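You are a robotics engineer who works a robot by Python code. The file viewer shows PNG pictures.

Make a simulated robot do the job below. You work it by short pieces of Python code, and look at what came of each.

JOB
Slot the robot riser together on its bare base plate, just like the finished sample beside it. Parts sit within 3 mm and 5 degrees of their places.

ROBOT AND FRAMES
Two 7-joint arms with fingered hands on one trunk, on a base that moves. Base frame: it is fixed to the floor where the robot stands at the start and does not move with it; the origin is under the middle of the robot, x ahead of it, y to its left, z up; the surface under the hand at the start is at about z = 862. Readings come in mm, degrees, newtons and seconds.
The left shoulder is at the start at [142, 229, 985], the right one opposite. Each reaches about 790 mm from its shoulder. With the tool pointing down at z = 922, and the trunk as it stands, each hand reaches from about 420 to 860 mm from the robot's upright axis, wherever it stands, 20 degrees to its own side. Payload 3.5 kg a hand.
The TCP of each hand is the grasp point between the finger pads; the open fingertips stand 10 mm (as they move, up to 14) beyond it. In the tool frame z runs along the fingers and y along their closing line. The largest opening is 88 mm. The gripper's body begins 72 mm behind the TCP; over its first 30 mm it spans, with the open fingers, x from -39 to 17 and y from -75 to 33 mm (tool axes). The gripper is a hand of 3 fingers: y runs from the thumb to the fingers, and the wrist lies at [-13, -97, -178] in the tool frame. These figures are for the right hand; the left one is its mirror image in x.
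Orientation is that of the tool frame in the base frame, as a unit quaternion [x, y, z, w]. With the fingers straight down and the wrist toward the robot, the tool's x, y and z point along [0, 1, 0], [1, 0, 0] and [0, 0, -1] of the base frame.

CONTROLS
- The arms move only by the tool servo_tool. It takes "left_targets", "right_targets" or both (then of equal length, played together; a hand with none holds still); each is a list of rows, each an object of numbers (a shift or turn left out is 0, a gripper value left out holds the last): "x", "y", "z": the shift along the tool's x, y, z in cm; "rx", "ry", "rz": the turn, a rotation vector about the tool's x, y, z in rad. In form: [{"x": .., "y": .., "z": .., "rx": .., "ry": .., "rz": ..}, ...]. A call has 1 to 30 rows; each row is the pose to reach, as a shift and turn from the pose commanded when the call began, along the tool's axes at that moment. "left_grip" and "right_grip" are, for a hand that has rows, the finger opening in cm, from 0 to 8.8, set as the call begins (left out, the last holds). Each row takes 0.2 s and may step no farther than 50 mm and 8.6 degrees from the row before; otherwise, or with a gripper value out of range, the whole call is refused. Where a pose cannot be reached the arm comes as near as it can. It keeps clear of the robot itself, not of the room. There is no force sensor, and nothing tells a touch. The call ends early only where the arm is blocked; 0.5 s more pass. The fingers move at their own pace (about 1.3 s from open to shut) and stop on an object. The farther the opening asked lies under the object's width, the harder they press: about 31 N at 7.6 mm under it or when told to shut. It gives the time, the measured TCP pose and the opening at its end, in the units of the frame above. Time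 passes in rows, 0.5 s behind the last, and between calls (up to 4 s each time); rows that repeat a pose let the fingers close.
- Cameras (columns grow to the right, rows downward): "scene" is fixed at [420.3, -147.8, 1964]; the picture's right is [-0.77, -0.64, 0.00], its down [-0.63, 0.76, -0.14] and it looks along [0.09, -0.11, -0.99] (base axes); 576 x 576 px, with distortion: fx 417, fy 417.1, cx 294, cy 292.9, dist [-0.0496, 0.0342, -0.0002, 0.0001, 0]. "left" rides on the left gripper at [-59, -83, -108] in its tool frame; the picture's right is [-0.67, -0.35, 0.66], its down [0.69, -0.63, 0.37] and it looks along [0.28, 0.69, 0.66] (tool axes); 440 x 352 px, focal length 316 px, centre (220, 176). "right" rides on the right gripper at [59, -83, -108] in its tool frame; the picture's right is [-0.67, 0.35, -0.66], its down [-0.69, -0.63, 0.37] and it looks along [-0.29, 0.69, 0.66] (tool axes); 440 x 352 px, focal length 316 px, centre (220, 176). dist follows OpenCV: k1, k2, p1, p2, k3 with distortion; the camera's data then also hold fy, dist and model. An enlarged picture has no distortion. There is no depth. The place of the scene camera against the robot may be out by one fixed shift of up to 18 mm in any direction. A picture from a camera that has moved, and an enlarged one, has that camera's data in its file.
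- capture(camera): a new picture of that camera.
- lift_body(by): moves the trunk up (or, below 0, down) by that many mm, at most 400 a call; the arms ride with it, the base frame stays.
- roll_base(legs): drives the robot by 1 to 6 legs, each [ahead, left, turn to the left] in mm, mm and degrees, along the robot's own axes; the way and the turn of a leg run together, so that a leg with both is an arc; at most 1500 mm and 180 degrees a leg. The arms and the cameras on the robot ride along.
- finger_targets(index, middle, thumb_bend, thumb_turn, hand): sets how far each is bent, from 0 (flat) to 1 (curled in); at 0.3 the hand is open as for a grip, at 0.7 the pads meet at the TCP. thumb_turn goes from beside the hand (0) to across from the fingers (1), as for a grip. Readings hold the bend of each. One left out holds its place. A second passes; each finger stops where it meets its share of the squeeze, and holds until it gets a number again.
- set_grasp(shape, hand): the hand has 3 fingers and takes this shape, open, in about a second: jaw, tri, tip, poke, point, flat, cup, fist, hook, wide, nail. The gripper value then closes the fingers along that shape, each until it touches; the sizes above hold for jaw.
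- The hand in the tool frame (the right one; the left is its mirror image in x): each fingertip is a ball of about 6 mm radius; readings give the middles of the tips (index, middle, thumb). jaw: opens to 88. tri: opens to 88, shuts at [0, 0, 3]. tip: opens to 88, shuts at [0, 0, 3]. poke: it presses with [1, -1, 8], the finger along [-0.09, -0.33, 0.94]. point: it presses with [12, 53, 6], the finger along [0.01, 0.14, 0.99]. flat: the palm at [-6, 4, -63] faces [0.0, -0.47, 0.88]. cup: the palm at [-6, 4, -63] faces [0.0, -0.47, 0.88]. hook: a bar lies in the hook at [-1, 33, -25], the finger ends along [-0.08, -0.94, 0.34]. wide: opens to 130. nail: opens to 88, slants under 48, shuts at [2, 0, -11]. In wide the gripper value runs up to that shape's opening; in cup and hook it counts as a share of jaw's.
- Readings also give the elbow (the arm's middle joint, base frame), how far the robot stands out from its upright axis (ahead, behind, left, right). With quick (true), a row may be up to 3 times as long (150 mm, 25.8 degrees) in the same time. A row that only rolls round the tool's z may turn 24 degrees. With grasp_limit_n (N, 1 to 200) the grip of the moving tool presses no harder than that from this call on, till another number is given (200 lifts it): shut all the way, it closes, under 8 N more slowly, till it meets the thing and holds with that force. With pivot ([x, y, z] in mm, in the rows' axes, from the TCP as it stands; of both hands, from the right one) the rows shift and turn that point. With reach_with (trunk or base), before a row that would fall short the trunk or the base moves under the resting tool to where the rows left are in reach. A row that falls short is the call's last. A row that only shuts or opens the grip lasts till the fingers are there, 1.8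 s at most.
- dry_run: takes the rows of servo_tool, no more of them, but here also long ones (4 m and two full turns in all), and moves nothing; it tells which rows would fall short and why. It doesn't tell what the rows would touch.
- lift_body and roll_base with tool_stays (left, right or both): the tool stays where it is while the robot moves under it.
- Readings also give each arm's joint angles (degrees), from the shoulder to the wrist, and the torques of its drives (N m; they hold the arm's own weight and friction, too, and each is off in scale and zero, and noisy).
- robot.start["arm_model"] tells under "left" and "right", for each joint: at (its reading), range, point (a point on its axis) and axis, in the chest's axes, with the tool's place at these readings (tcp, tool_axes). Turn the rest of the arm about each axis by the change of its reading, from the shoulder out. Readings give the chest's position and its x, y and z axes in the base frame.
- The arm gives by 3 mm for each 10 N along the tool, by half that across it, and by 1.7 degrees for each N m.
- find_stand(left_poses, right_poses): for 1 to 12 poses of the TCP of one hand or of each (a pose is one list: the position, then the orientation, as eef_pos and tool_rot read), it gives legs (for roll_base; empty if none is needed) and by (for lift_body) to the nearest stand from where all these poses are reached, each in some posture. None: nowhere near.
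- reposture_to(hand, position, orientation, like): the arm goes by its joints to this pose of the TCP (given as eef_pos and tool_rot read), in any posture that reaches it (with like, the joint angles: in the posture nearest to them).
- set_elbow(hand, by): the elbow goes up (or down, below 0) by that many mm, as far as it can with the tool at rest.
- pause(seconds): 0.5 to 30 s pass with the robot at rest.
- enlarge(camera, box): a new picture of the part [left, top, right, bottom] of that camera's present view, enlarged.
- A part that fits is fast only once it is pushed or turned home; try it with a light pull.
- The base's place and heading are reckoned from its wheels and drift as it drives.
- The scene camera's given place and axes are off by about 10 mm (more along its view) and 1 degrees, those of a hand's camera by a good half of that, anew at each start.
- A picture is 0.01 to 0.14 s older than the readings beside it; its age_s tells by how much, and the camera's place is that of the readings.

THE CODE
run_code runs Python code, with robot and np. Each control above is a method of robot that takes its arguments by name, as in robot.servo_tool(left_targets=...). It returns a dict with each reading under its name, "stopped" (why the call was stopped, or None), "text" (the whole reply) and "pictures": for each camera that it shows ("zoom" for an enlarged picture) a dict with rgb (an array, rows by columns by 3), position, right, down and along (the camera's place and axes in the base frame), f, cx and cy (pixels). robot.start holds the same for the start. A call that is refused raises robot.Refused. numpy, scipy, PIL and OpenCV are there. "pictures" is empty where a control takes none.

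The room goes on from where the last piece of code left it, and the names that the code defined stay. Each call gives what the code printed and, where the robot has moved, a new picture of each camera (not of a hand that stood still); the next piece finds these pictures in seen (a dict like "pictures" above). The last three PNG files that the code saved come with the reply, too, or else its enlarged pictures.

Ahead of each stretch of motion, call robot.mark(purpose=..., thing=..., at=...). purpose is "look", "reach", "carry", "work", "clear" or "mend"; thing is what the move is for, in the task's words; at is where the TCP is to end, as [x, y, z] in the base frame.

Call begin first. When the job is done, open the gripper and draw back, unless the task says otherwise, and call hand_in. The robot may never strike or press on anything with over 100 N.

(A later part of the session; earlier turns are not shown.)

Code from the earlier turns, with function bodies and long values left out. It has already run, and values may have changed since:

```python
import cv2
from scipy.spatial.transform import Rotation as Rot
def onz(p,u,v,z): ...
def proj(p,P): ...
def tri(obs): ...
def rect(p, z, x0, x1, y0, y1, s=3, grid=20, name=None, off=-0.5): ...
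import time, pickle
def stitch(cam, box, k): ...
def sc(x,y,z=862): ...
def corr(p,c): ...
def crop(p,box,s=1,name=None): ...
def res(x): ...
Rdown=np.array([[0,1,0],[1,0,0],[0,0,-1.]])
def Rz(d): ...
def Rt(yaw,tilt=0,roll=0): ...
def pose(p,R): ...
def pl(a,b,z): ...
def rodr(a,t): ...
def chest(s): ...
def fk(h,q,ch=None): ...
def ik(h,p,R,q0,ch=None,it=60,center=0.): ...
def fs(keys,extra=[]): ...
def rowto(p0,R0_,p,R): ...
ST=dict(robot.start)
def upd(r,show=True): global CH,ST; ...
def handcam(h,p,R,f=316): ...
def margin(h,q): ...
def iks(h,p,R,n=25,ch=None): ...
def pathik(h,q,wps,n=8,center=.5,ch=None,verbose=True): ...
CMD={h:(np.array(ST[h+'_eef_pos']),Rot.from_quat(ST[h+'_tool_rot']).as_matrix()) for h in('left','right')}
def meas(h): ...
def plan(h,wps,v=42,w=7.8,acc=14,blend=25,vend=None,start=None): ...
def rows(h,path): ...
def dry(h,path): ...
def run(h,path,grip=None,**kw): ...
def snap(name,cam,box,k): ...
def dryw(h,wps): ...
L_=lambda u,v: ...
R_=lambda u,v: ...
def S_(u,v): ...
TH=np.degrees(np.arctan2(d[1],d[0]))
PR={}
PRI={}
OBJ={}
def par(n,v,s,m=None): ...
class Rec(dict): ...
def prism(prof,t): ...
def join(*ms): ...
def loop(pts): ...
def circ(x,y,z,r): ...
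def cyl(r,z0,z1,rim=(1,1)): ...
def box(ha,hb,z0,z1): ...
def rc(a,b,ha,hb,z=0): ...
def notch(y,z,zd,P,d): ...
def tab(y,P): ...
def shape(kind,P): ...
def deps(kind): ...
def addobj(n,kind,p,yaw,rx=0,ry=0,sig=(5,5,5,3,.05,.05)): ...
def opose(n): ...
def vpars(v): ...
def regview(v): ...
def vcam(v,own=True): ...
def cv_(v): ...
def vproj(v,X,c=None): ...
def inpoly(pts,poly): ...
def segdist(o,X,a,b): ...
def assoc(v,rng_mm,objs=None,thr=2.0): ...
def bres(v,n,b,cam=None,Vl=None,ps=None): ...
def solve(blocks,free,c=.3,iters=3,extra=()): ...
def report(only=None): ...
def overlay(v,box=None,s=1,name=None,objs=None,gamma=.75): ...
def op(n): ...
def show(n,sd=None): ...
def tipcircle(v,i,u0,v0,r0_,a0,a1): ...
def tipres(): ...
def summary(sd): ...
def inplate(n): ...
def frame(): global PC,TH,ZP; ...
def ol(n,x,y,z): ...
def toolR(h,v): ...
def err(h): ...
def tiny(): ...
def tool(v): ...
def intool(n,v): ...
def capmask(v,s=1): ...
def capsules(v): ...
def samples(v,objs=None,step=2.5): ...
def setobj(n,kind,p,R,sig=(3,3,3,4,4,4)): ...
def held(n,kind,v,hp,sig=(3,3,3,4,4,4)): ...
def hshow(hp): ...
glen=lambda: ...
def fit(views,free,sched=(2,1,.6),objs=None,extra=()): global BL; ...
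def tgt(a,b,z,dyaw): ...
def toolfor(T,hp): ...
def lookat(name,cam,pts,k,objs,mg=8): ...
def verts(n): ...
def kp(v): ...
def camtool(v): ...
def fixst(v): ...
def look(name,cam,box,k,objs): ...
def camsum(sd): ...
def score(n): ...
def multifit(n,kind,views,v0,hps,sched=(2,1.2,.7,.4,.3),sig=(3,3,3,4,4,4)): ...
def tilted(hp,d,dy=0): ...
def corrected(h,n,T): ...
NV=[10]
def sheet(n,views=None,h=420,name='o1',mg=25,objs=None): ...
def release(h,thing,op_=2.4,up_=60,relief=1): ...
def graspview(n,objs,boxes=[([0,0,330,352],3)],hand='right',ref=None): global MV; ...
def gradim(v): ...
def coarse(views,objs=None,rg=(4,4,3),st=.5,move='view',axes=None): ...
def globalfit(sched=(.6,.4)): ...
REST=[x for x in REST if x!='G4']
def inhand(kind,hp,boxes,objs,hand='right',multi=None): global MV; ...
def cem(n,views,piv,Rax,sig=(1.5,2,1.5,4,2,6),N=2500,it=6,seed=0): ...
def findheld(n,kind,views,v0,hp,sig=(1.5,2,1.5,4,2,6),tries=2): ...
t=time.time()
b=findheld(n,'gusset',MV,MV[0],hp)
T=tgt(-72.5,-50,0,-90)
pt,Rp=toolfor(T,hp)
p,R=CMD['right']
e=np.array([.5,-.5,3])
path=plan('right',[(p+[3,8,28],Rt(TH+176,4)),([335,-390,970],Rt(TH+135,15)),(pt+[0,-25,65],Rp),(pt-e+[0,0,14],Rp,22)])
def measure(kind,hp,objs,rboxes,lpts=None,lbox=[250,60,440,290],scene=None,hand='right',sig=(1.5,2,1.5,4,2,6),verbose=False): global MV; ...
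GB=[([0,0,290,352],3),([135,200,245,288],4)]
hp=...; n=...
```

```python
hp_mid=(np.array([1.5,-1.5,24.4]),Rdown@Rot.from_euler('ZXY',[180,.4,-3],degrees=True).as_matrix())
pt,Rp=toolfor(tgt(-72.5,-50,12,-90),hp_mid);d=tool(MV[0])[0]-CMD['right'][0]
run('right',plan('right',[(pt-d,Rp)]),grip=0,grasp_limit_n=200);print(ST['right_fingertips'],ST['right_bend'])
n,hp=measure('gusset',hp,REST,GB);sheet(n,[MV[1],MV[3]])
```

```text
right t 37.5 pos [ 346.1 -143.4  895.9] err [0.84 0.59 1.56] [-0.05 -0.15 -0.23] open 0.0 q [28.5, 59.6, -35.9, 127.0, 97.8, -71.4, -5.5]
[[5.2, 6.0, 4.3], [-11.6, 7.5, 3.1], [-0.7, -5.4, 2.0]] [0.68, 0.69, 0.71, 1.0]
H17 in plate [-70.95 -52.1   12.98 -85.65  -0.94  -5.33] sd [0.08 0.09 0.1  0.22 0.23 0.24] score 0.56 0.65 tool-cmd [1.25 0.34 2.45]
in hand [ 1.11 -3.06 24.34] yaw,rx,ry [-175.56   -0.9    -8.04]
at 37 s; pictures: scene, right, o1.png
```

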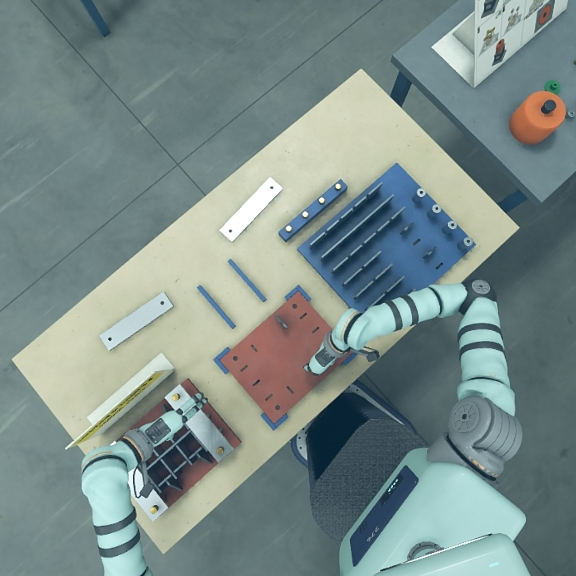

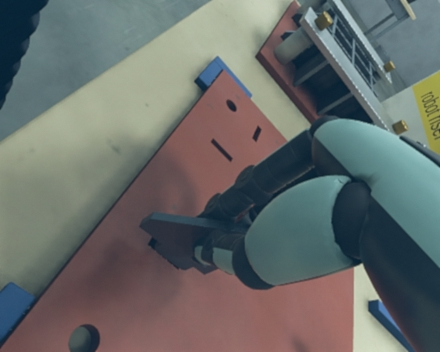

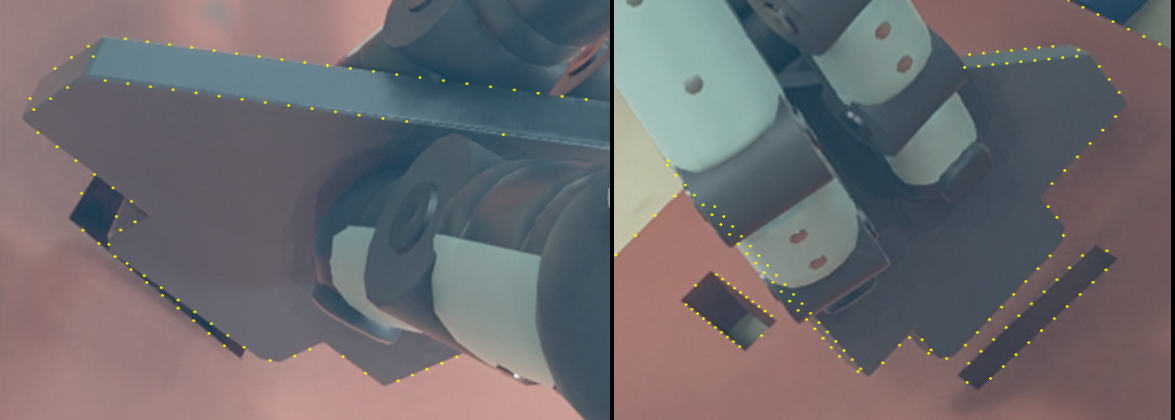

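```python
for i in range(3):
    r=upd(robot.pause(seconds=.5));print(ST['clock'],ST['right_fingertips'],ST['right_bend'],ST['right_eef_pos'])
    NV[0]+=1;n2=f'H{NV[0]}';v=look('tmp','right',[135,200,245,288],4,[n2]);b=findheld(n2,'gusset',[v],v,hp,tries=1);print(round(b[0],2),end=' ');hshow(intool(n2,v))
tiny()
```

```text
38.0 [[5.2, 6.0, 4.3], [-11.6, 7.5, 3.1], [-0.7, -5.4, 2.0]] [0.68, 0.69, 0.71, 1.0] [345.7, -143.6, 896.3]
0.69 in hand [ 0.84 -2.64 25.13] yaw,rx,ry [-175.83   -0.48   -8.  ]
38.5 [[5.2, 6.0, 4.3], [-11.6, 7.5, 3.1], [-0.7, -5.4, 2.0]] [0.68, 0.69, 0.71, 1.0] [345.7, -143.6, 896.3]
0.67 in hand [ 0.94 -2.78 24.85] yaw,rx,ry [-175.57   -0.97   -8.19]
39.0 [[5.2, 6.0, 4.3], [-11.6, 7.5, 3.1], [-1.4, -5.6, 1.6]] [0.69, 0.69, 0.71, 1.0] [345.7, -143.6, 896.3]
0.69 in hand [ 0.84 -2.72 25.07] yaw,rx,ry [-176.12   -0.38   -7.97]
at 39 s; pictures: scene, none.png
```

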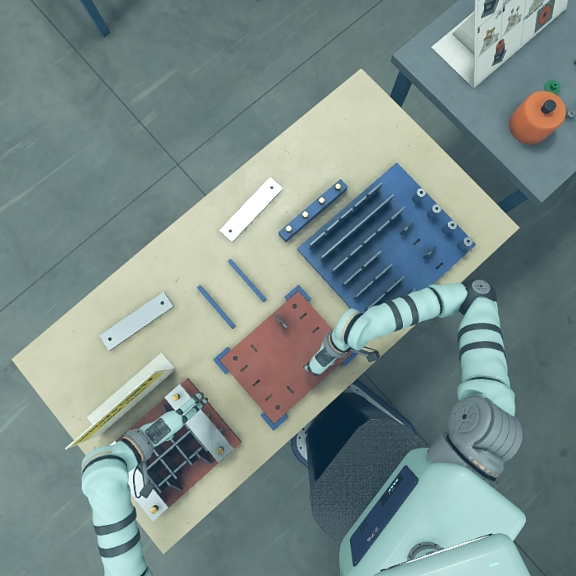

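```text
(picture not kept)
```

```python
c=corrected('right',n,tgt(-72.5,-50,10.3,-90))
run('right',plan('right',[(c[0],c[1],14)]));print(ST['right_fingertips'])
n,hp=measure('gusset',hp,REST,GB,sig=(1,1,1,2,1.5,3));sheet(n,[MV[1],MV[3]],h=300)
```

```text
right t 40.1 pos [ 344.2 -142.8  893.5] err [0.72 0.85 1.81] [-0.39  0.02  0.05] open 0.0 q [22.1, 59.6, -32.1, 128.6, 94.0, -64.9, -7.7]
[[5.3, 3.9, 4.1], [-11.3, 6.2, 3.2], [-1.4, -5.6, 1.6]]
H21 in plate [-73.3  -49.56  11.05 -89.59   0.14   0.33] sd [0.08 0.1  0.1  0.28 0.31 0.26] score 0.5 0.66 tool-cmd [0.51 0.8  2.97]
in hand [ 1.11 -3.17 24.04] yaw,rx,ry [-175.46   -0.83   -7.56]
at 40 s; pictures: scene, right, o1.png
```

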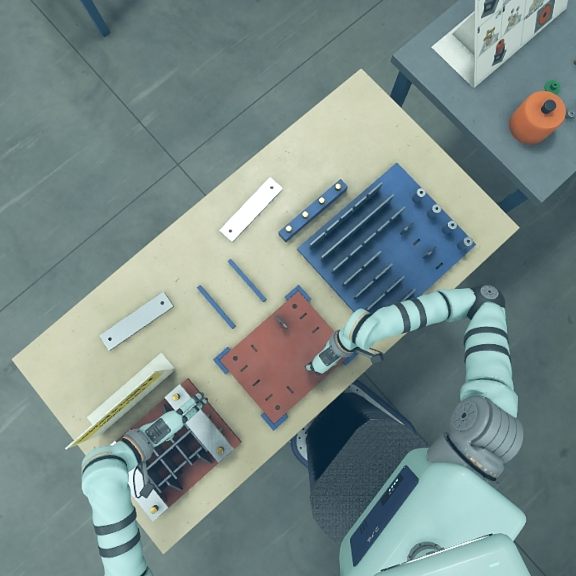

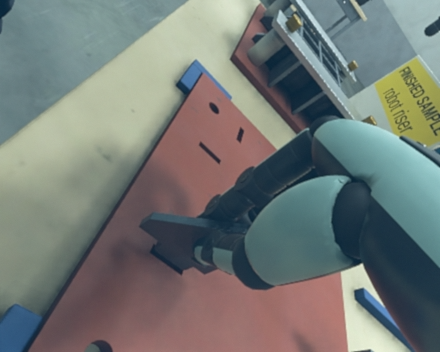

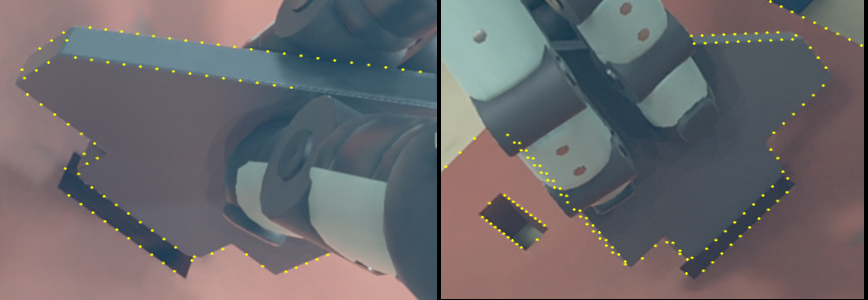

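```python
path=[corrected('right',n,tgt(-72.6,-50,z,-90)) for z in(10.3,9,6.5,3.5,.8,-1.2)]
run('right',path);print(ST['right_fingertips'])
n,hp=measure('gusset',hp,REST,GB,sig=(1,1,1,2,1.5,3));sheet(n,[MV[1],MV[3]],h=300)
```

```text
right t 41.7 pos [ 345.4 -143.6  884.3] err [1.25 0.49 4.86] [-0.11 -0.35 -0.12] open 0.0 q [20.8, 58.8, -32.6, 127.6, 92.4, -63.9, -8.8]
[[5.3, 3.9, 4.1], [-9.1, 5.9, 3.4], [-1.4, -5.6, 1.6]]
H22 in plate [-72.79 -49.86   0.46 -88.85   0.47   1.13] sd [0.09 0.12 0.12 0.28 0.29 0.31] score 0.57 0.65 tool-cmd [0.43 0.55 4.56]
in hand [ 1.32 -2.91 24.  ] yaw,rx,ry [-174.11   -0.65   -6.75]
at 42 s; pictures: scene, right, o1.png
```

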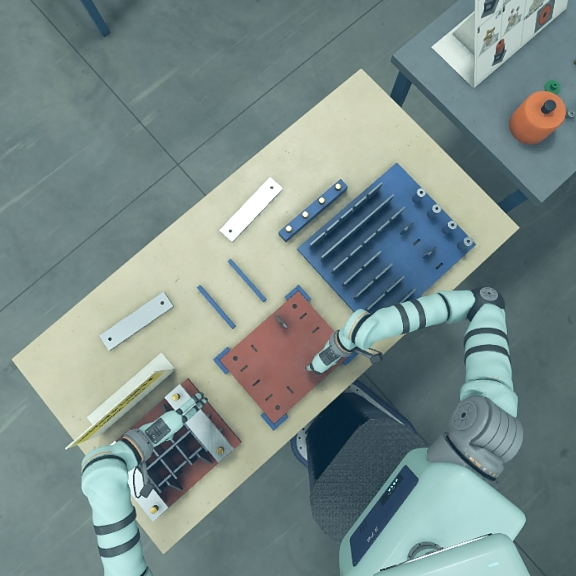

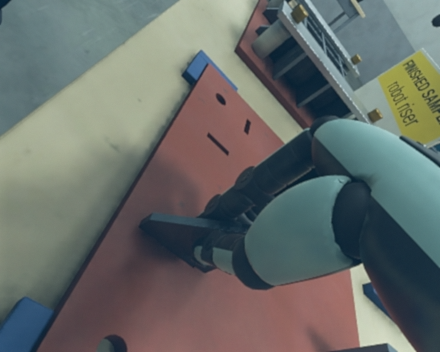

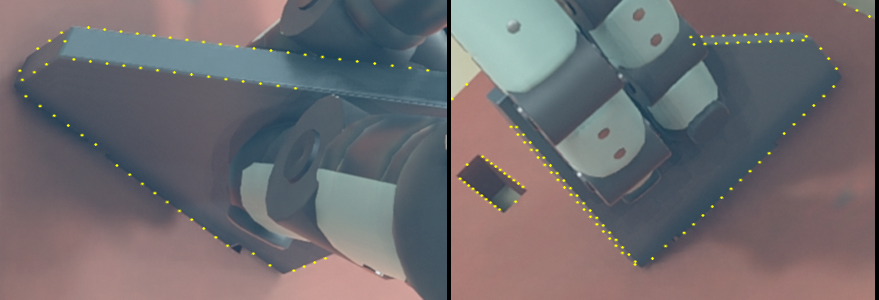

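```python
setobj('GNR@','gusset',*tgt(-72.7,-49.9,0,-89.5),sig=(.5,.5,.1,1.5,.2,.5));REST+=['GNR@']
release('right','gusset',up_=62)
g=ol('G3',.3,2.5,26);R4=Rt(TH+180);e=np.array([0.3,-.3,0.])
robot.mark(purpose='reach',thing='gusset',at=g.tolist())
path=plan('right',[([345,-390,962],Rt(TH+135,15)),(g-e+[-4,0,50],Rt(TH+180,4)),(g-e+[0,0,20],R4,25),(g-e,R4,14)])
def graspview(n,objs,boxes=[([0,0,330,352],3)],hand='right',ref=None):
    NV[0]+=1;vs=[look(f'{hand[0]}{NV[0]}_{j}',hand,b,k,objs) for j,(b,k) in enumerate(boxes)]
    coarse(vs,ref,(3,3,2.5));sd=fit(vs,kp(vs[0]),(1,.6,.4),objs=ref);global MV;MV=vs
    print('view corr',np.array([PR[k] for k in kp(vs[0])]),'n',sum(len(b['r']) for v,m,b in BL),'med',np.median(np.concatenate([abs(b['r']) for v,m,b in BL])).round(2),'score',round(score(n),2))
    hp=intool(n,vs[0]);pt,Rt_=tool(vs[0]);print('tool-cmd',pt-CMD[hand][0],np.degrees(Rot.from_matrix(Rt_@CMD[hand][1].T).as_rotvec()));hshow(hp);return hp
if dry('right',path):
    run('right',path);hp=graspview('G3',REST);overlay(MV[0],None,.4,'o1');
```

```text
right t 43.4 pos [ 343.9 -143.   946. ] err [-0.25  1.09  3.56] [-0.21 -0.23  0.  ] open 23.8 q [27.8, 64.9, -29.9, 133.2, 99.8, -66.6, -0.2]
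dry 18 every row is in reach
right t 48.1 pos [ 295.8 -562.4  890. ] err [-0.96  1.08  2.86] [ 0.15 -0.17 -0.15] open 23.7 q [24.4, 85.3, -35.7, 79.9, 147.7, -138.3, -118.6]
view corr [-0.19 -0.39 -0.21  0.06  0.12  0.02] n 316 med 0.08 score 0.66
tool-cmd [-1.17  0.57  1.26] [ 0.16 -0.32 -0.04]
in hand [ 3.21 -1.17 27.26] yaw,rx,ry [179.98  -0.21   0.26]
at 48 s; pictures: scene, right, o1.png
```

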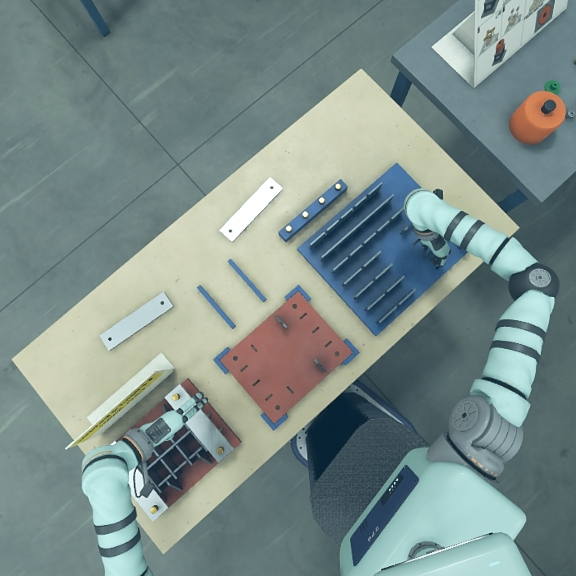

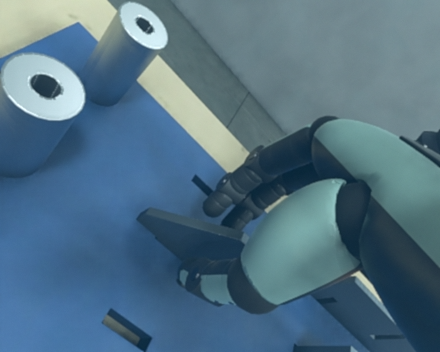

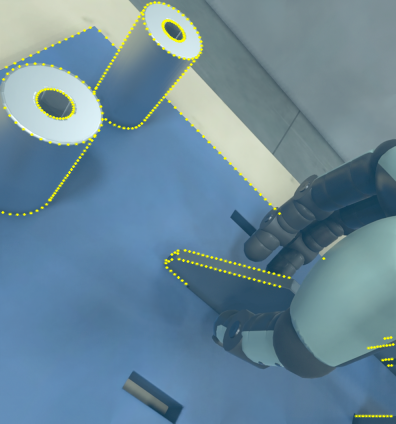

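```python
def grab(h,hp,want,nrows=4,**kw):
    p,R=CMD[h];d=hp[0]-np.array(want,float);p=p+R@d
    run(h,[(p,R)]*nrows,grip=0,**kw);print(ST[h+'_fingertips']);return (np.array(want,float),hp[1])
hp=grab('right',hp,[1.5,0,25])
REST=[x for x in REST if x!='G3']
hp=tilted(hp,4)
T=tgt(-72.5,50,0,-90);pt,Rp=toolfor(T,hp);p,R=CMD['right'];e=np.array([.5,.5,2.5])
robot.mark(purpose='carry',thing='gusset',at=pt.tolist())
path=plan('right',[(p+[0,0,16],R,9),(p+[0,0,45],R,25),(p+[3,15,68],Rt(TH+175,6)),([345,-380,970],Rt(TH+133,15)),(pt+[-6,-45,72],Rp),(pt-e+[0,0,40],Rp,30),(pt-e+[0,0,13],Rp,20)],blend=18)
if dry('right',path):
    run('right',path);print(ST['right_fingertips'],ST['right_elbow'])
    n,hp=measure('gusset',hp,REST,GB);sheet(n,[MV[1],MV[3]],h=300)
```

```text
right t 49.3 pos [ 296.6 -564.2  888.6] err [-1.03  1.16  3.71] [-0.01 -0.16 -0.15] open 0.0 q [24.7, 85.0, -35.8, 79.0, 147.6, -138.7, -118.9]
[[4.5, 5.0, 3.9], [-9.5, 5.6, 4.8], [-0.8, -8.7, 3.5]]
dry 21 every row is in reach
right t 54.5 pos [362.6 -46.2 896.1] err [ 1.56 -1.02  1.26] [ 0.07 -0.07 -0.02] open 0.0 q [45.2, 47.7, -52.4, 122.8, 85.0, -68.6, 10.2]
[[4.8, 5.3, 3.4], [-10.9, 5.1, 3.5], [0.3, -6.3, 2.4]] [247.1, -417.7, 1038.3]
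H24 in plate [-73.13  49.8   12.87 -91.4   -1.45  -0.45] sd [0.08 0.09 0.1  0.24 0.25 0.24] score 0.51 0.69 tool-cmd [-0.02  0.83  3.1 ]
in hand [ 1.66 -1.98 25.64] yaw,rx,ry [178.48  -1.77  -4.12]
at 54 s; pictures: scene, right, o1.png
```

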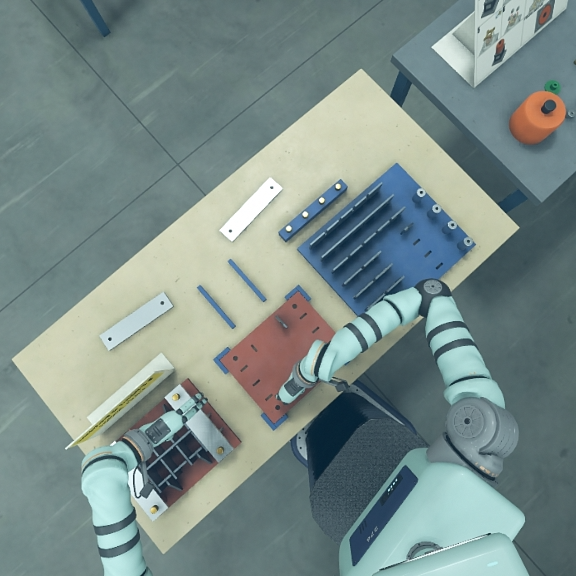

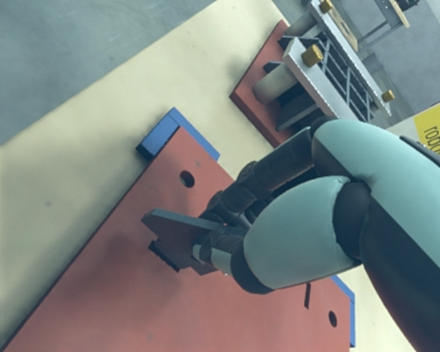

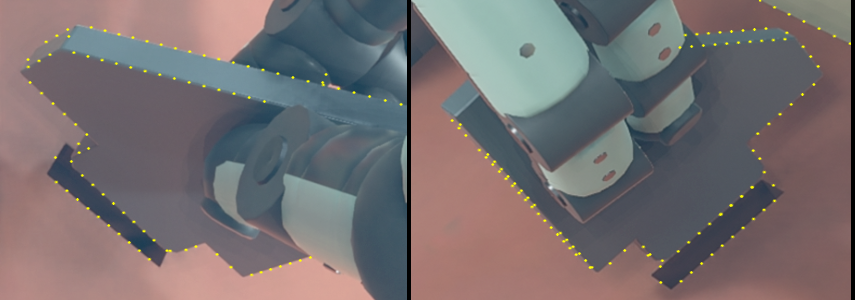

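```python
path=[corrected('right',n,tgt(-72.6,50,z,-90)) for z in(11.5,9.5,7,4,1,-1.2)]
run('right',path);print(ST['right_fingertips'])
n,hp=measure('gusset',hp,REST,GB,sig=(1,1,1,2,1.5,3));sheet(n,[MV[1],MV[3]],h=300)
```

```text
right t 55.9 pos [361.4 -44.  891. ] err [ 0.38  1.12 10.2 ] [ 0.31 -0.35 -0.21] open 0.0 q [43.9, 47.4, -52.5, 122.3, 83.7, -67.1, 6.8]
[[5.1, 3.8, 3.7], [-8.8, 5.3, 2.1], [-2.4, -6.1, 0.8]]
H25 in plate [-71.9   48.1    8.68 -80.52  -1.09  -4.95] sd [0.08 0.19 0.17 0.21 0.19 0.22] score 0.56 0.45 tool-cmd [-0.57  1.12 10.89]
in hand [ 0.51 -4.08 23.42] yaw,rx,ry [-172.16   -3.68   -8.97]
at 56 s; pictures: scene, right, o1.png
```

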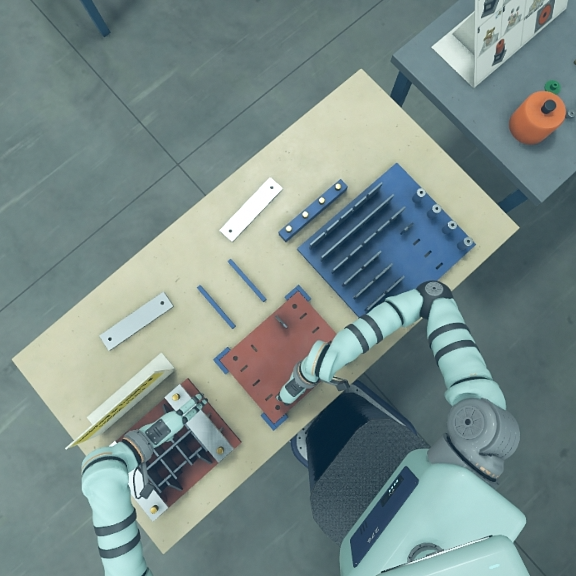

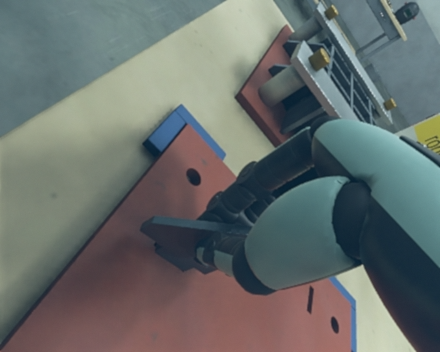

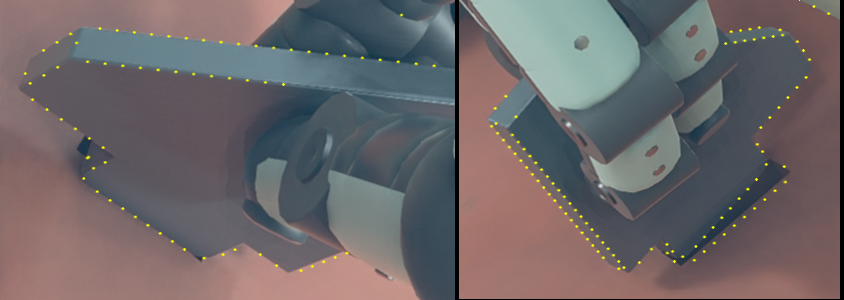

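```python
robot.mark(purpose='mend',thing='gusset',at=(CMD['right'][0]+[0,0,9]).tolist())
hq=(np.array([.7,-3.3,23.6]),Rdown@Rot.from_euler('ZXY',[185.5,-3,-7.5],degrees=True).as_matrix())
pt,Rp=toolfor(tgt(-72.5,50,10.8,-90),hq);p,R=CMD['right']
run('right',[(p+[0,0,6],R),(p+[0,0,10],R)]+plan('right',[(pt-[-.3,1,3],Rp)],start=(p+[0,0,10],R)));print(ST['right_fingertips'])
n,hp=measure('gusset',hq,REST,GB,verbose=True);sheet(n,[MV[1],MV[3]],h=300)
```

```text
right t 57.3 pos [361.  -43.8 893.5] err [0.73 1.42 2.52] [-0.04  0.04  0.03] open 0.0 q [39.8, 47.8, -50.4, 125.9, 75.2, -65.0, 14.4]
[[5.1, 3.8, 3.7], [-8.8, 5.3, 2.1], [-1.1, -6.2, 0.3]]
r26_0 plate:113/121:0.03 H26:57/57:0.07
r26_1 plate:9/9:0.02 H26:57/57:0.07
l26 plate:357/357:0.03 H26:68/72:0.09
l26b plate:21/21:0.02 H26:70/72:0.03
H26 in plate [-72.29  49.58   9.49 -88.49   0.02  -0.44] sd [0.07 0.08 0.09 0.2  0.17 0.23] score 0.6 0.7 tool-cmd [0.26 0.84 3.39]
in hand [ 1.12 -3.78 25.23] yaw,rx,ry [-173.22   -3.14   -7.56]
at 57 s; pictures: scene, right, o1.png
```

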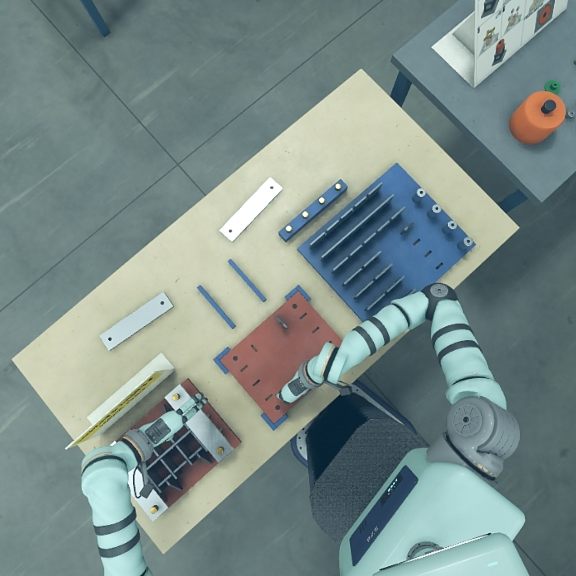

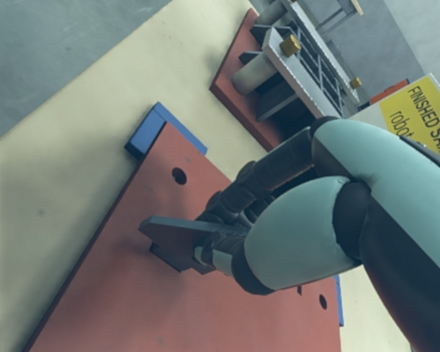

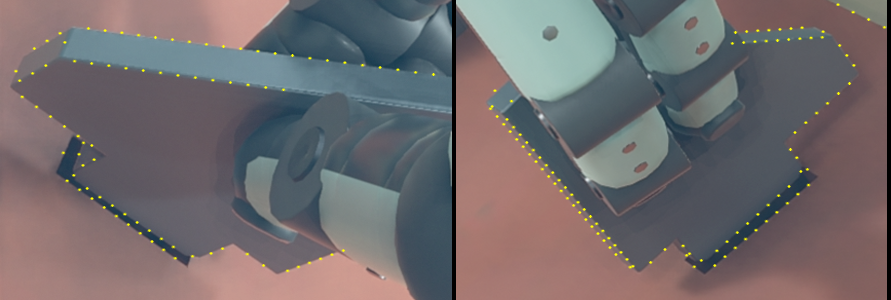

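```python
robot.mark(purpose='carry',thing='gusset',at=(CMD['right'][0]-[0,0,10]).tolist())
path=[corrected('right',n,tgt(-72.6,50.05,z,-90)) for z in(9.5,9.2,7.5,5)]
run('right',path);print(ST['right_fingertips'])
n,hp=measure('gusset',hp,REST,GB,sig=(1,1,1,2,1.5,3));sheet(n,[MV[1],MV[3]],h=300)
```

```text
right t 58.5 pos [361.  -43.9 890.6] err [0.99 0.97 4.12] [-0.13 -0.22  0.14] open 0.0 q [38.6, 47.5, -50.2, 126.2, 72.8, -64.6, 15.7]
[[5.1, 3.8, 3.7], [-8.8, 5.3, 2.1], [-1.2, -6.1, 1.4]]
H27 in plate [-72.02  49.98   6.27 -91.46   0.09   0.45] sd [0.08 0.11 0.1  0.22 0.19 0.27] score 0.56 0.69 tool-cmd [0.93 0.37 4.81]
in hand [ 1.43 -3.57 25.39] yaw,rx,ry [-174.71   -3.18   -7.17]
at 58 s; pictures: scene, right, o1.png
```

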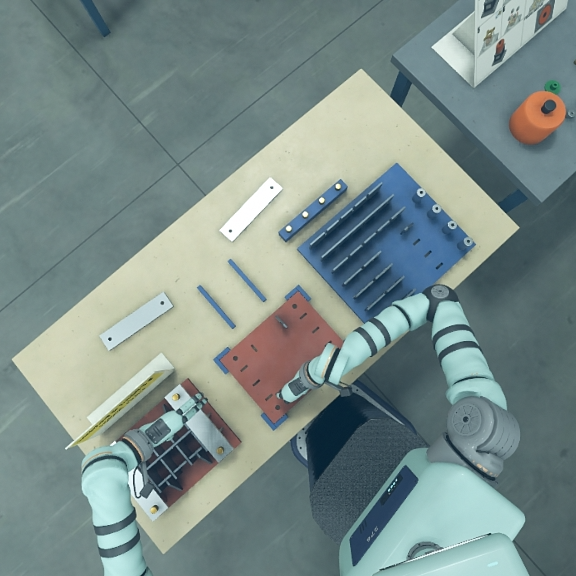

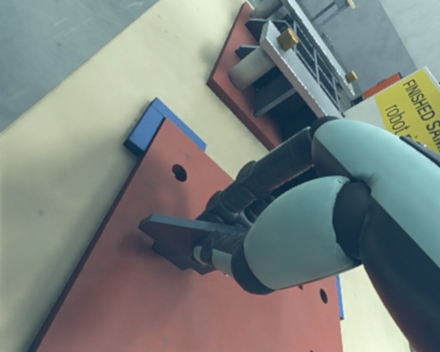

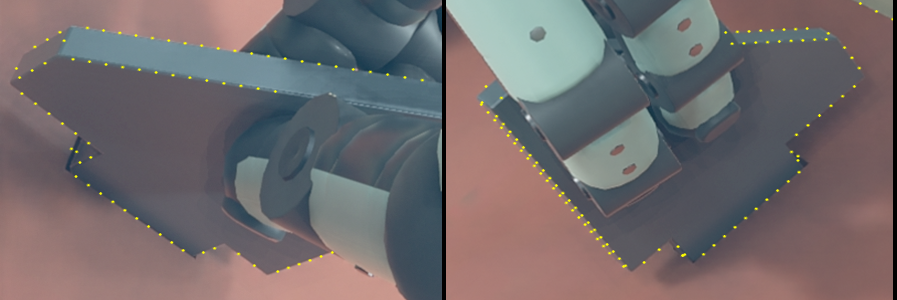

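```python
robot.mark(purpose='work',thing='gusset (press home)',at=(CMD['right'][0]-[0,0,7]).tolist())
path=[corrected('right',n,tgt(-72.8,50,z,-90.5)) for z in(4.5,1.5,-1)]
run('right',path);print(ST['right_fingertips'])
n,hp=measure('gusset',hp,REST,GB,sig=(1,1,1,2,1.5,3));sheet(n,[MV[1],MV[3]],h=300)
```

```text
right t 59.3 pos [361.4 -44.1 884. ] err [2.09 0.48 4.78] [ 0.    0.08 -0.33] open 0.0 q [38.5, 47.2, -50.8, 125.3, 72.9, -64.2, 14.6]
[[5.1, 3.8, 3.7], [-8.8, 5.3, 2.1], [-1.2, -6.1, 1.4]]
H28 in plate [-72.75  50.2    0.25 -91.37   0.02   0.02] sd [0.09 0.11 0.11 0.23 0.21 0.3 ] score 0.55 0.7 tool-cmd [1.16 0.9  5.37]
in hand [ 1.29 -3.87 24.67] yaw,rx,ry [-175.08   -2.74   -7.35]
at 59 s; pictures: scene, right, o1.png
```

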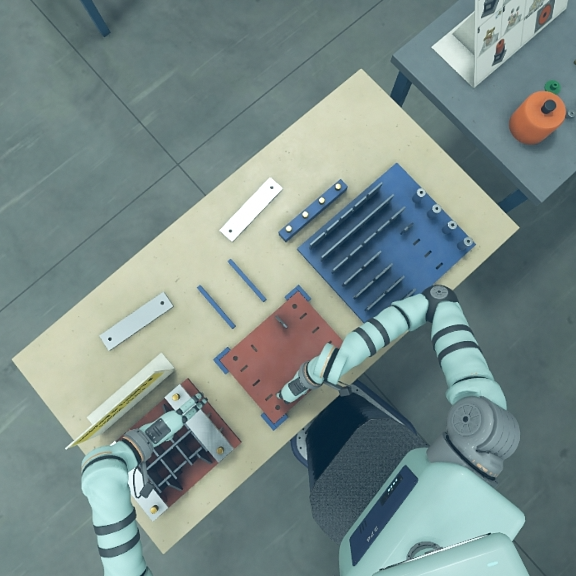

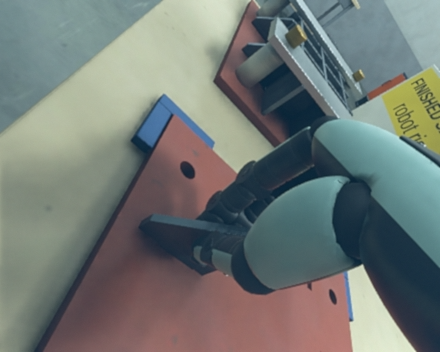

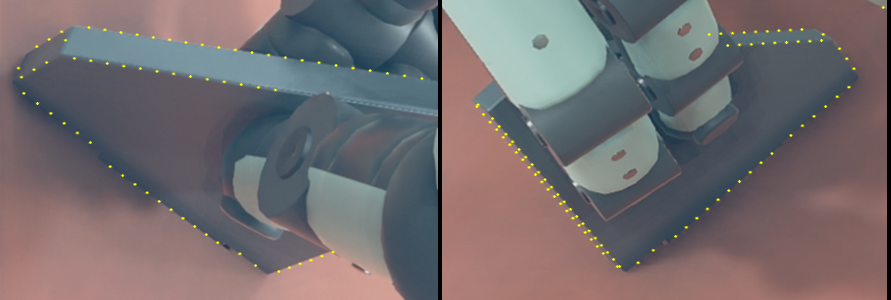

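```python
setobj('GNL@','gusset',*tgt(-72.7,50.1,0,-91),sig=(.5,.5,.1,1.5,.2,.5));REST+=['GNL@']
g=ol('L1',0,1.5,38);p,R=CMD['right'];R0t=Rt(TH)
for tl in(0,-8):
    dryw('right',[(p+[0,0,62],R),(g+[0,0,55],R0t),(g,R0t),(g+[0,0,80],R0t),(pl(-45,0,ZP+115),Rt(TH,tl)),(pl(-50,0,ZP+38),Rt(TH,tl))])
q,e_=ik('right',pl(-50,0,ZP+38),Rt(TH,-6),[63,45,-75,135,76,-130,151],center=.3);print(q,e_)
q,e_=ik('right',pl(-50,0,ZP+115),Rt(TH,-6),[63,45,-75,135,76,-130,151],center=.3);print(q,e_)
tiny()
```

```text
every row is in reach
every row is in reach
[  41.05   35.5   -60.3   134.42   61.76 -142.91  140.06] 0.10940135770501558
[  90.67   48.21  -90.28  141.15   85.99 -123.57  166.51] 0.10391758935572344
at 59 s; pictures: scene, none.png
```

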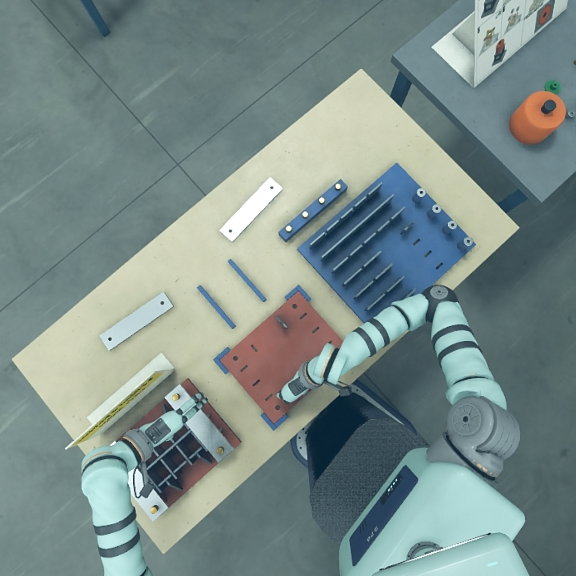

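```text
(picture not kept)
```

```python
release('right','gusset',up_=62)
e=np.array([-.7,.8,2.])
robot.mark(purpose='reach',thing='outer long rib',at=g.tolist())
path=plan('right',[([410,-260,975],Rt(TH+45)),(g-e+[0,0,50],R0t),(g-e+[0,0,20],R0t,25),(g-e,R0t,14)])
if dry('right',path):
    run('right',path);print(ST['right_elbow']);hp=graspview('L1',REST);overlay(MV[0],None,.6,'o1');
```

```text
right t 61.0 pos [359.2 -44.8 945. ] err [-0.11 -0.22  2.78] [-0.13 -0.02 -0.34] open 26.0 q [45.4, 50.3, -47.7, 131.1, 80.6, -70.3, 23.0]
dry 16 every row is in reach
right t 65.2 pos [ 446.5 -484.1  900.8] err [-1.3  -0.13  3.47] [-0.09 -0.07 -0.23] open 26.0 q [9.6, 91.1, -24.7, 105.7, 69.4, -45.6, 57.6]
[81.5, -540.0, 1181.8]
view corr [-1.37 -0.59 -0.59 -0.04  0.04 -0.01] n 724 med 0.07 score 0.61
tool-cmd [-1.8  -0.62  3.47] [ 0.    0.04 -0.14]
in hand [ 0.09  1.1  39.47] yaw,rx,ry [ 0.16  0.02 -0.37]
at 65 s; pictures: scene, right, o1.png
```

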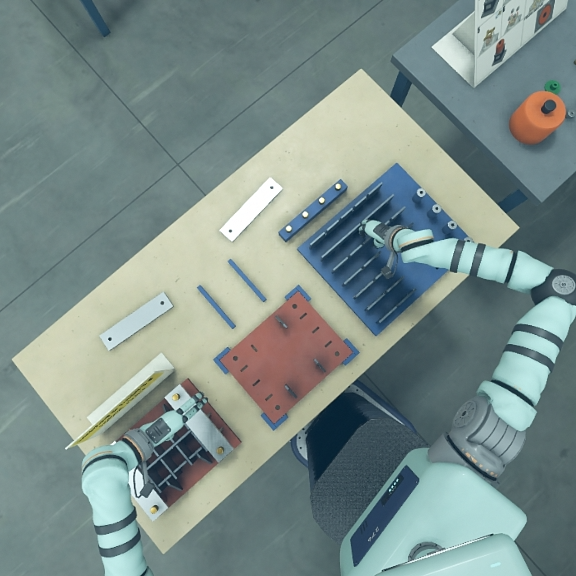

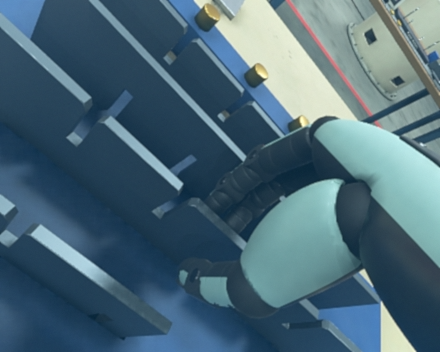

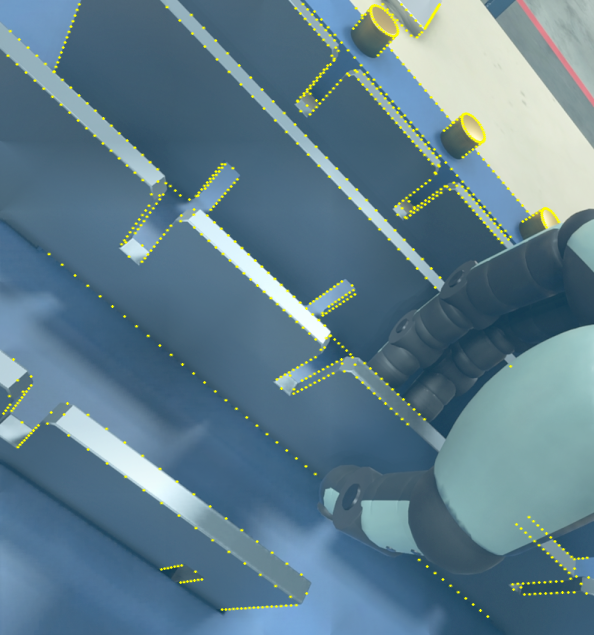

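```python
hp=grab('right',hp,[-1,0,37])
REST=[x for x in REST if x!='L1'];p,R=CMD['right']
robot.mark(purpose='carry',thing='outer long rib',at=pl(-50,0,ZP+37).tolist())
run('right',plan('right',[(p+[0,0,14],R,8),(p+[0,0,72],R,20)]));print(ST['right_fingertips'],ST['right_joint torques'])
def inhand(kind,hp,boxes,objs,hand='right',sig=(1.5,2,1.5,4,2,4),scene=False):
    NV[0]+=1;n=f'H{NV[0]}';vs=[look(f'{hand[0]}{NV[0]}_{j}',hand,b,k,list(objs)+[n]) for j,(b,k) in enumerate(boxes)]
    held(n,kind,vs[0],hp);coarse(vs,objs,(3,3,2.5));fit(vs,kp(vs[0]),(1,.6,.4),objs=objs)
    if scene: held(n,kind,vs[0],hp);vs.append(lookat(f's{NV[0]}','scene',verts(n),6,list(objs)+[n],mg=5))
    b=findheld(n,kind,vs,vs[0],hp,sig);global MV;MV=vs;print('score',round(b[0],2),'sd',np.array(list(b[2].values())),'in plate',inplate(n));hp=intool(n,vs[0]);hshow(hp);return n,hp
n,hp=inhand('outer',hp,[([0,0,400,352],3)],REST,scene=True);sheet(n,h=500)
```

```text
right t 66.4 pos [ 448.3 -483.   898.1] err [-0.77  0.08  3.24] [-0.09 -0.07 -0.23] open 4.8 q [10.3, 90.3, -25.0, 105.4, 69.2, -46.2, 57.6]
[[5.3, 6.1, 2.8], [-8.9, 6.0, 2.5], [-0.1, -10.8, 2.1]]
right t 68.0 pos [ 449.  -481.8  967.2] err [-0.07  1.28  0.34] [-0.1  -0.24 -0.23] open 1.0 q [11.0, 101.5, -21.7, 109.2, 81.3, -46.6, 56.5]
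[[3.5, 4.1, 1.8], [-8.9, 2.8, 2.8], [1.3, -8.0, 0.3]] [5.71, 9.28, 5.6, -0.83, -0.21, 0.57, 0.03]
score 0.55 sd [0.06 0.06 0.09 0.04 0.06 0.08] in plate [  82.35 -366.58   70.73   -3.91    2.81    3.2 ]
in hand [ 0.13 -4.09 37.7 ] yaw,rx,ry [-3.84  2.78  3.21]
at 68 s; pictures: scene, right, o1.png
```

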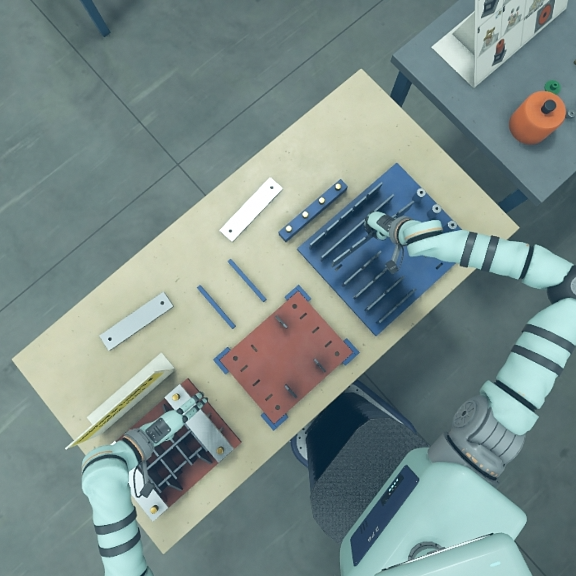

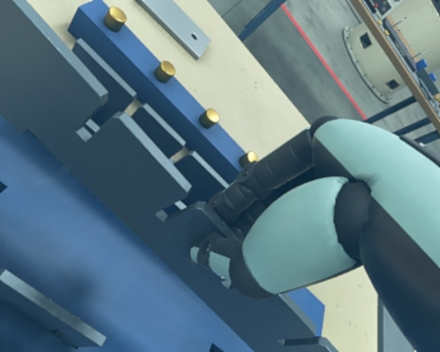

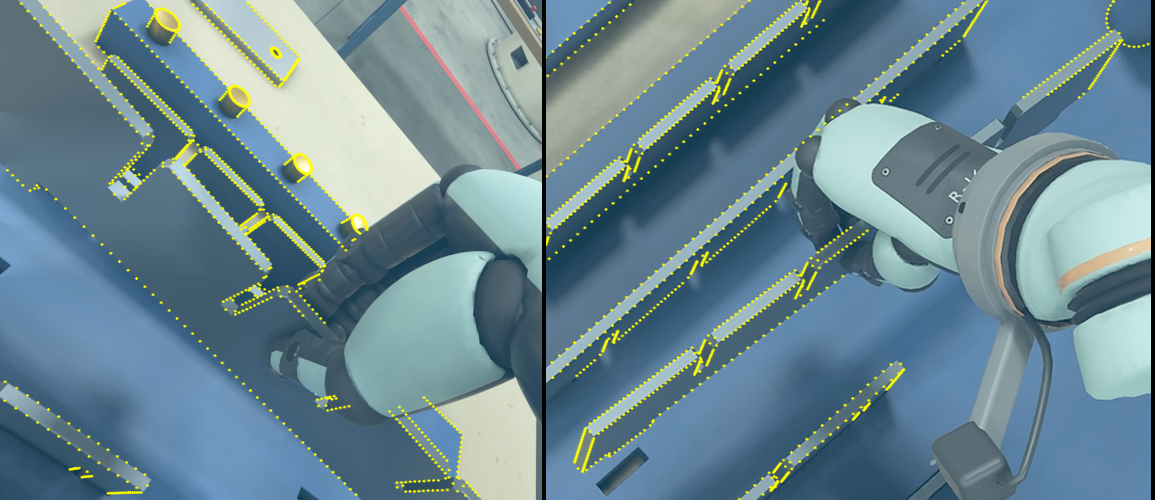

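```python
e=np.array([0,.5,1.5])
def via(a,b,z,dyaw,hp,e=0,v=None):
    pt,Rp=toolfor(tgt(a,b,z,dyaw),hp);return (pt-e,Rp) if v is None else (pt-e,Rp,v)
path=plan('right',[via(40,-200,74,0,hp),via(-41,0,70,0,hp,e),via(-42,0,14,0,hp,e,16)],v=34,acc=9)
LB=[([0,0,400,352],3)]
if dry('right',path):
    run('right',path);print(ST['right_fingertips'],ST['right_elbow'])
    n,hp=measure('outer',hp,REST,LB,lpts=[pl(-50,s*125,ZP+z) for s in(-1,1) for z in(0,60)],scene=True,sig=(1.5,2,1.5,4,2,4),verbose=True);sheet(n,[MV[0],MV[2],MV[3]],h=450)
```

```text
dry 18 every row is in reach
right t 71.9 pos [385.  -94.7 911.8] err [0.65 2.86 2.14] [-0.02  0.02 -0.18] open 1.0 q [57.5, 41.0, -69.1, 133.3, 75.0, -137.7, 146.2]
[[4.7, 4.2, 3.0], [-10.3, 2.9, 1.9], [1.3, -8.0, 0.3]] [292.3, -375.4, 1060.7]
r31_0 plate:142/144:0.07 H31:230/237:0.05
l31 plate:367/370:0.04 H31:314/329:0.11
l31b plate:110/112:0.05 H31:303/329:0.07
s31 plate:218/219:0.14 H31:314/339:0.11
H31 in plate [-42.92   1.03  14.81  -3.17  -1.04   0.89] sd [0.05 0.06 0.12 0.02 0.06 0.06] score 0.44 0.59 tool-cmd [0.04 2.34 2.86]
in hand [-0.46 -4.66 38.27] yaw,rx,ry [-6.9   1.78  4.02]
at 72 s; pictures: scene, right, o1.png
```

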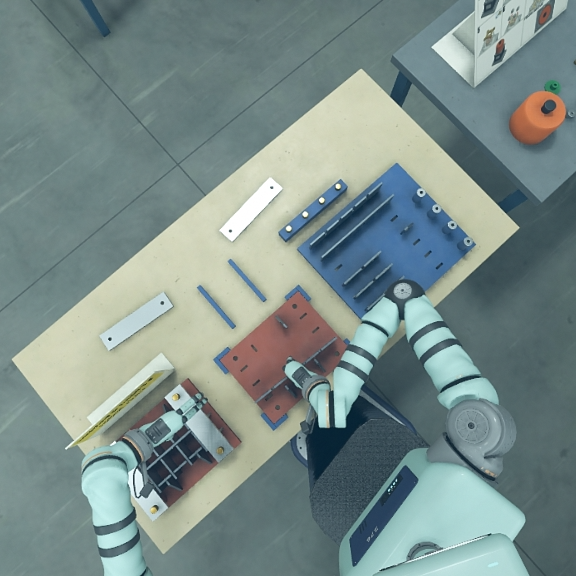

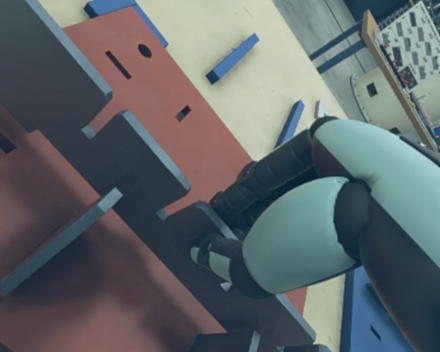

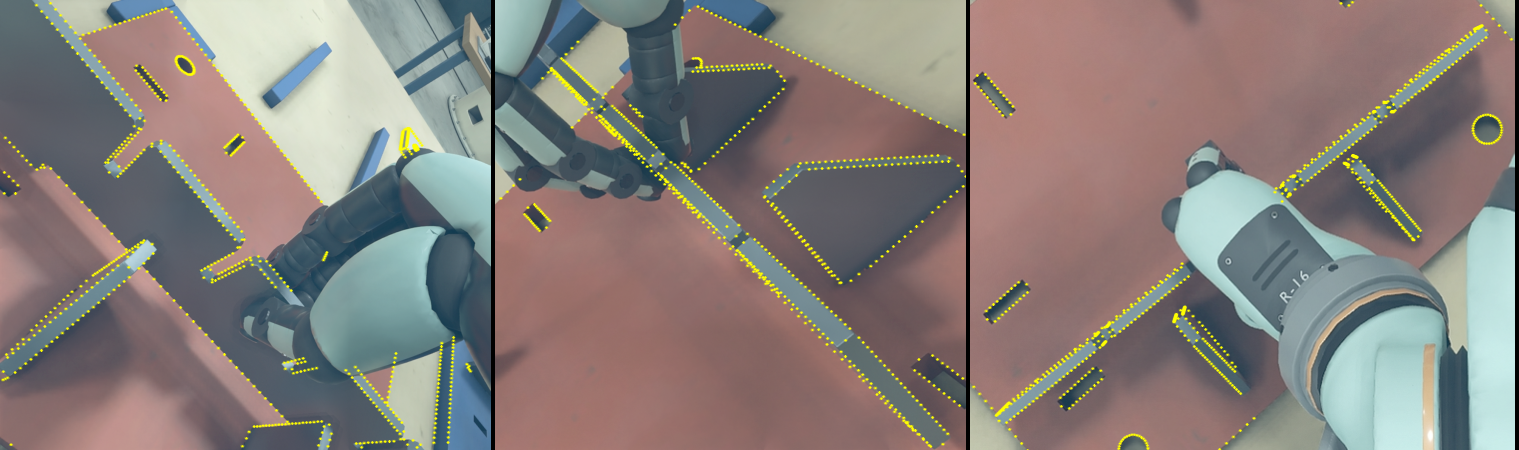

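```python
def measure(kind,hp,objs,rboxes,lpts=None,lbox=[250,60,440,290],scene=None,hand='right',sig=(1.5,2,1.5,4,2,6),verbose=False):
    NV[0]+=1;i=NV[0];n=f'H{i}';o=list(objs);other='left' if hand=='right' else 'right'
    rv=[look(f'{hand[0]}{i}_{j}',hand,b,k,o) for j,(b,k) in enumerate(rboxes)]
    lv=[look(f'{other[0]}{i}',other,lbox,4,o)] if lbox else []
    held(n,kind,rv[0],hp);ref=[x for x in o if x=='plate' or x.endswith('@')]
    if lbox: lv.append(lookat(f'{other[0]}{i}b',other,verts(n) if lpts is None else lpts,6,o))
    sv=[lookat(f's{i}','scene',verts('plate'),6,o,mg=2)] if scene else []
    vs=rv+lv+sv
    for v in vs: v['objs']=o+[n]
    ks=kp(rv[0])+(kp(lv[0]) if lv else [])
    coarse(rv,ref,(3,3,2))
    if scene:
        for k in('plate.x','plate.y','plate.yaw'): PRI[k]=(PR[k],.5);ks.append(k)
    for x in ref:
        if x!='plate': ks+=op(x)
    fit(vs,ks,(1.2,.7,.5),objs=ref)
    findheld(n,kind,vs,rv[0],hp,sig)
    sd=fit(vs,op(n)+ks,(.5,.35),objs=ref+[n]);frame()
    if verbose: report([n,'plate']);show('plate');[print(x,inplate(x)) for x in ref[1:]]
    pt,Rt_=tool(rv[0])
    print(n,'in plate',inplate(n),'sd',np.array([sd[k] for k in op(n)]),'score',round(score(n),2),round(score('plate'),2),'tool-cmd',pt-CMD[hand][0]);hshow(intool(n,rv[0]))
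    global MV;MV=vs;return n,intool(n,rv[0])
c=corrected('right',n,tgt(-49.7,0,11,0))
run('right',plan('right',[(c[0],c[1],4)],acc=3));print(ST['right_fingertips'])
LP=[pl(-50,s*125,ZP+z) for s in(-1,1) for z in(0,60)]
n,hp=measure('outer',hp,REST,LB,lpts=LP,scene=True,sig=(1,1,1,2,1.5,2),verbose=True);sheet(n,[MV[2],MV[3]],h=450)
```

```text
right t 74.1 pos [376.9 -96.8 909.9] err [0.06 1.04 4.  ] [ 0.13 -0.01 -0.3 ] open 0.9 q [55.5, 42.8, -69.9, 135.9, 68.7, -133.0, 141.5]
[[4.7, 4.2, 3.0], [-10.3, 2.9, 1.9], [0.7, -7.9, 1.4]]
r32_0 plate:162/163:0.07 H32:228/236:0.05
l32 plate:236/342:0.06 H32:277/285:0.08
l32b plate:70/87:0.03 H32:268/285:0.05
s32 plate:435/440:0.08 H32:342/349:0.17
plate [ 423.6  -105.51  859.34   -9.43   -0.01    0.01] 
GFR@ [ 73.13 -49.61  -0.13  91.19  -0.1   -0.29]
GNR@ [-72.72 -50.23   0.   -89.79   0.01  -0.19]
GNL@ [-72.39  50.16  -0.01 -91.5   -0.     0.11]
H32 in plate [-49.92  -1.09  11.18   1.13   0.29  -0.1 ] sd [0.07 0.09 0.14 0.03 0.07 0.07] score 0.46 0.49 tool-cmd [-0.47  1.11  3.11]
in hand [-0.39 -4.63 38.31] yaw,rx,ry [-5.66  1.97  3.85]
at 74 s; pictures: scene, right, o1.png
```

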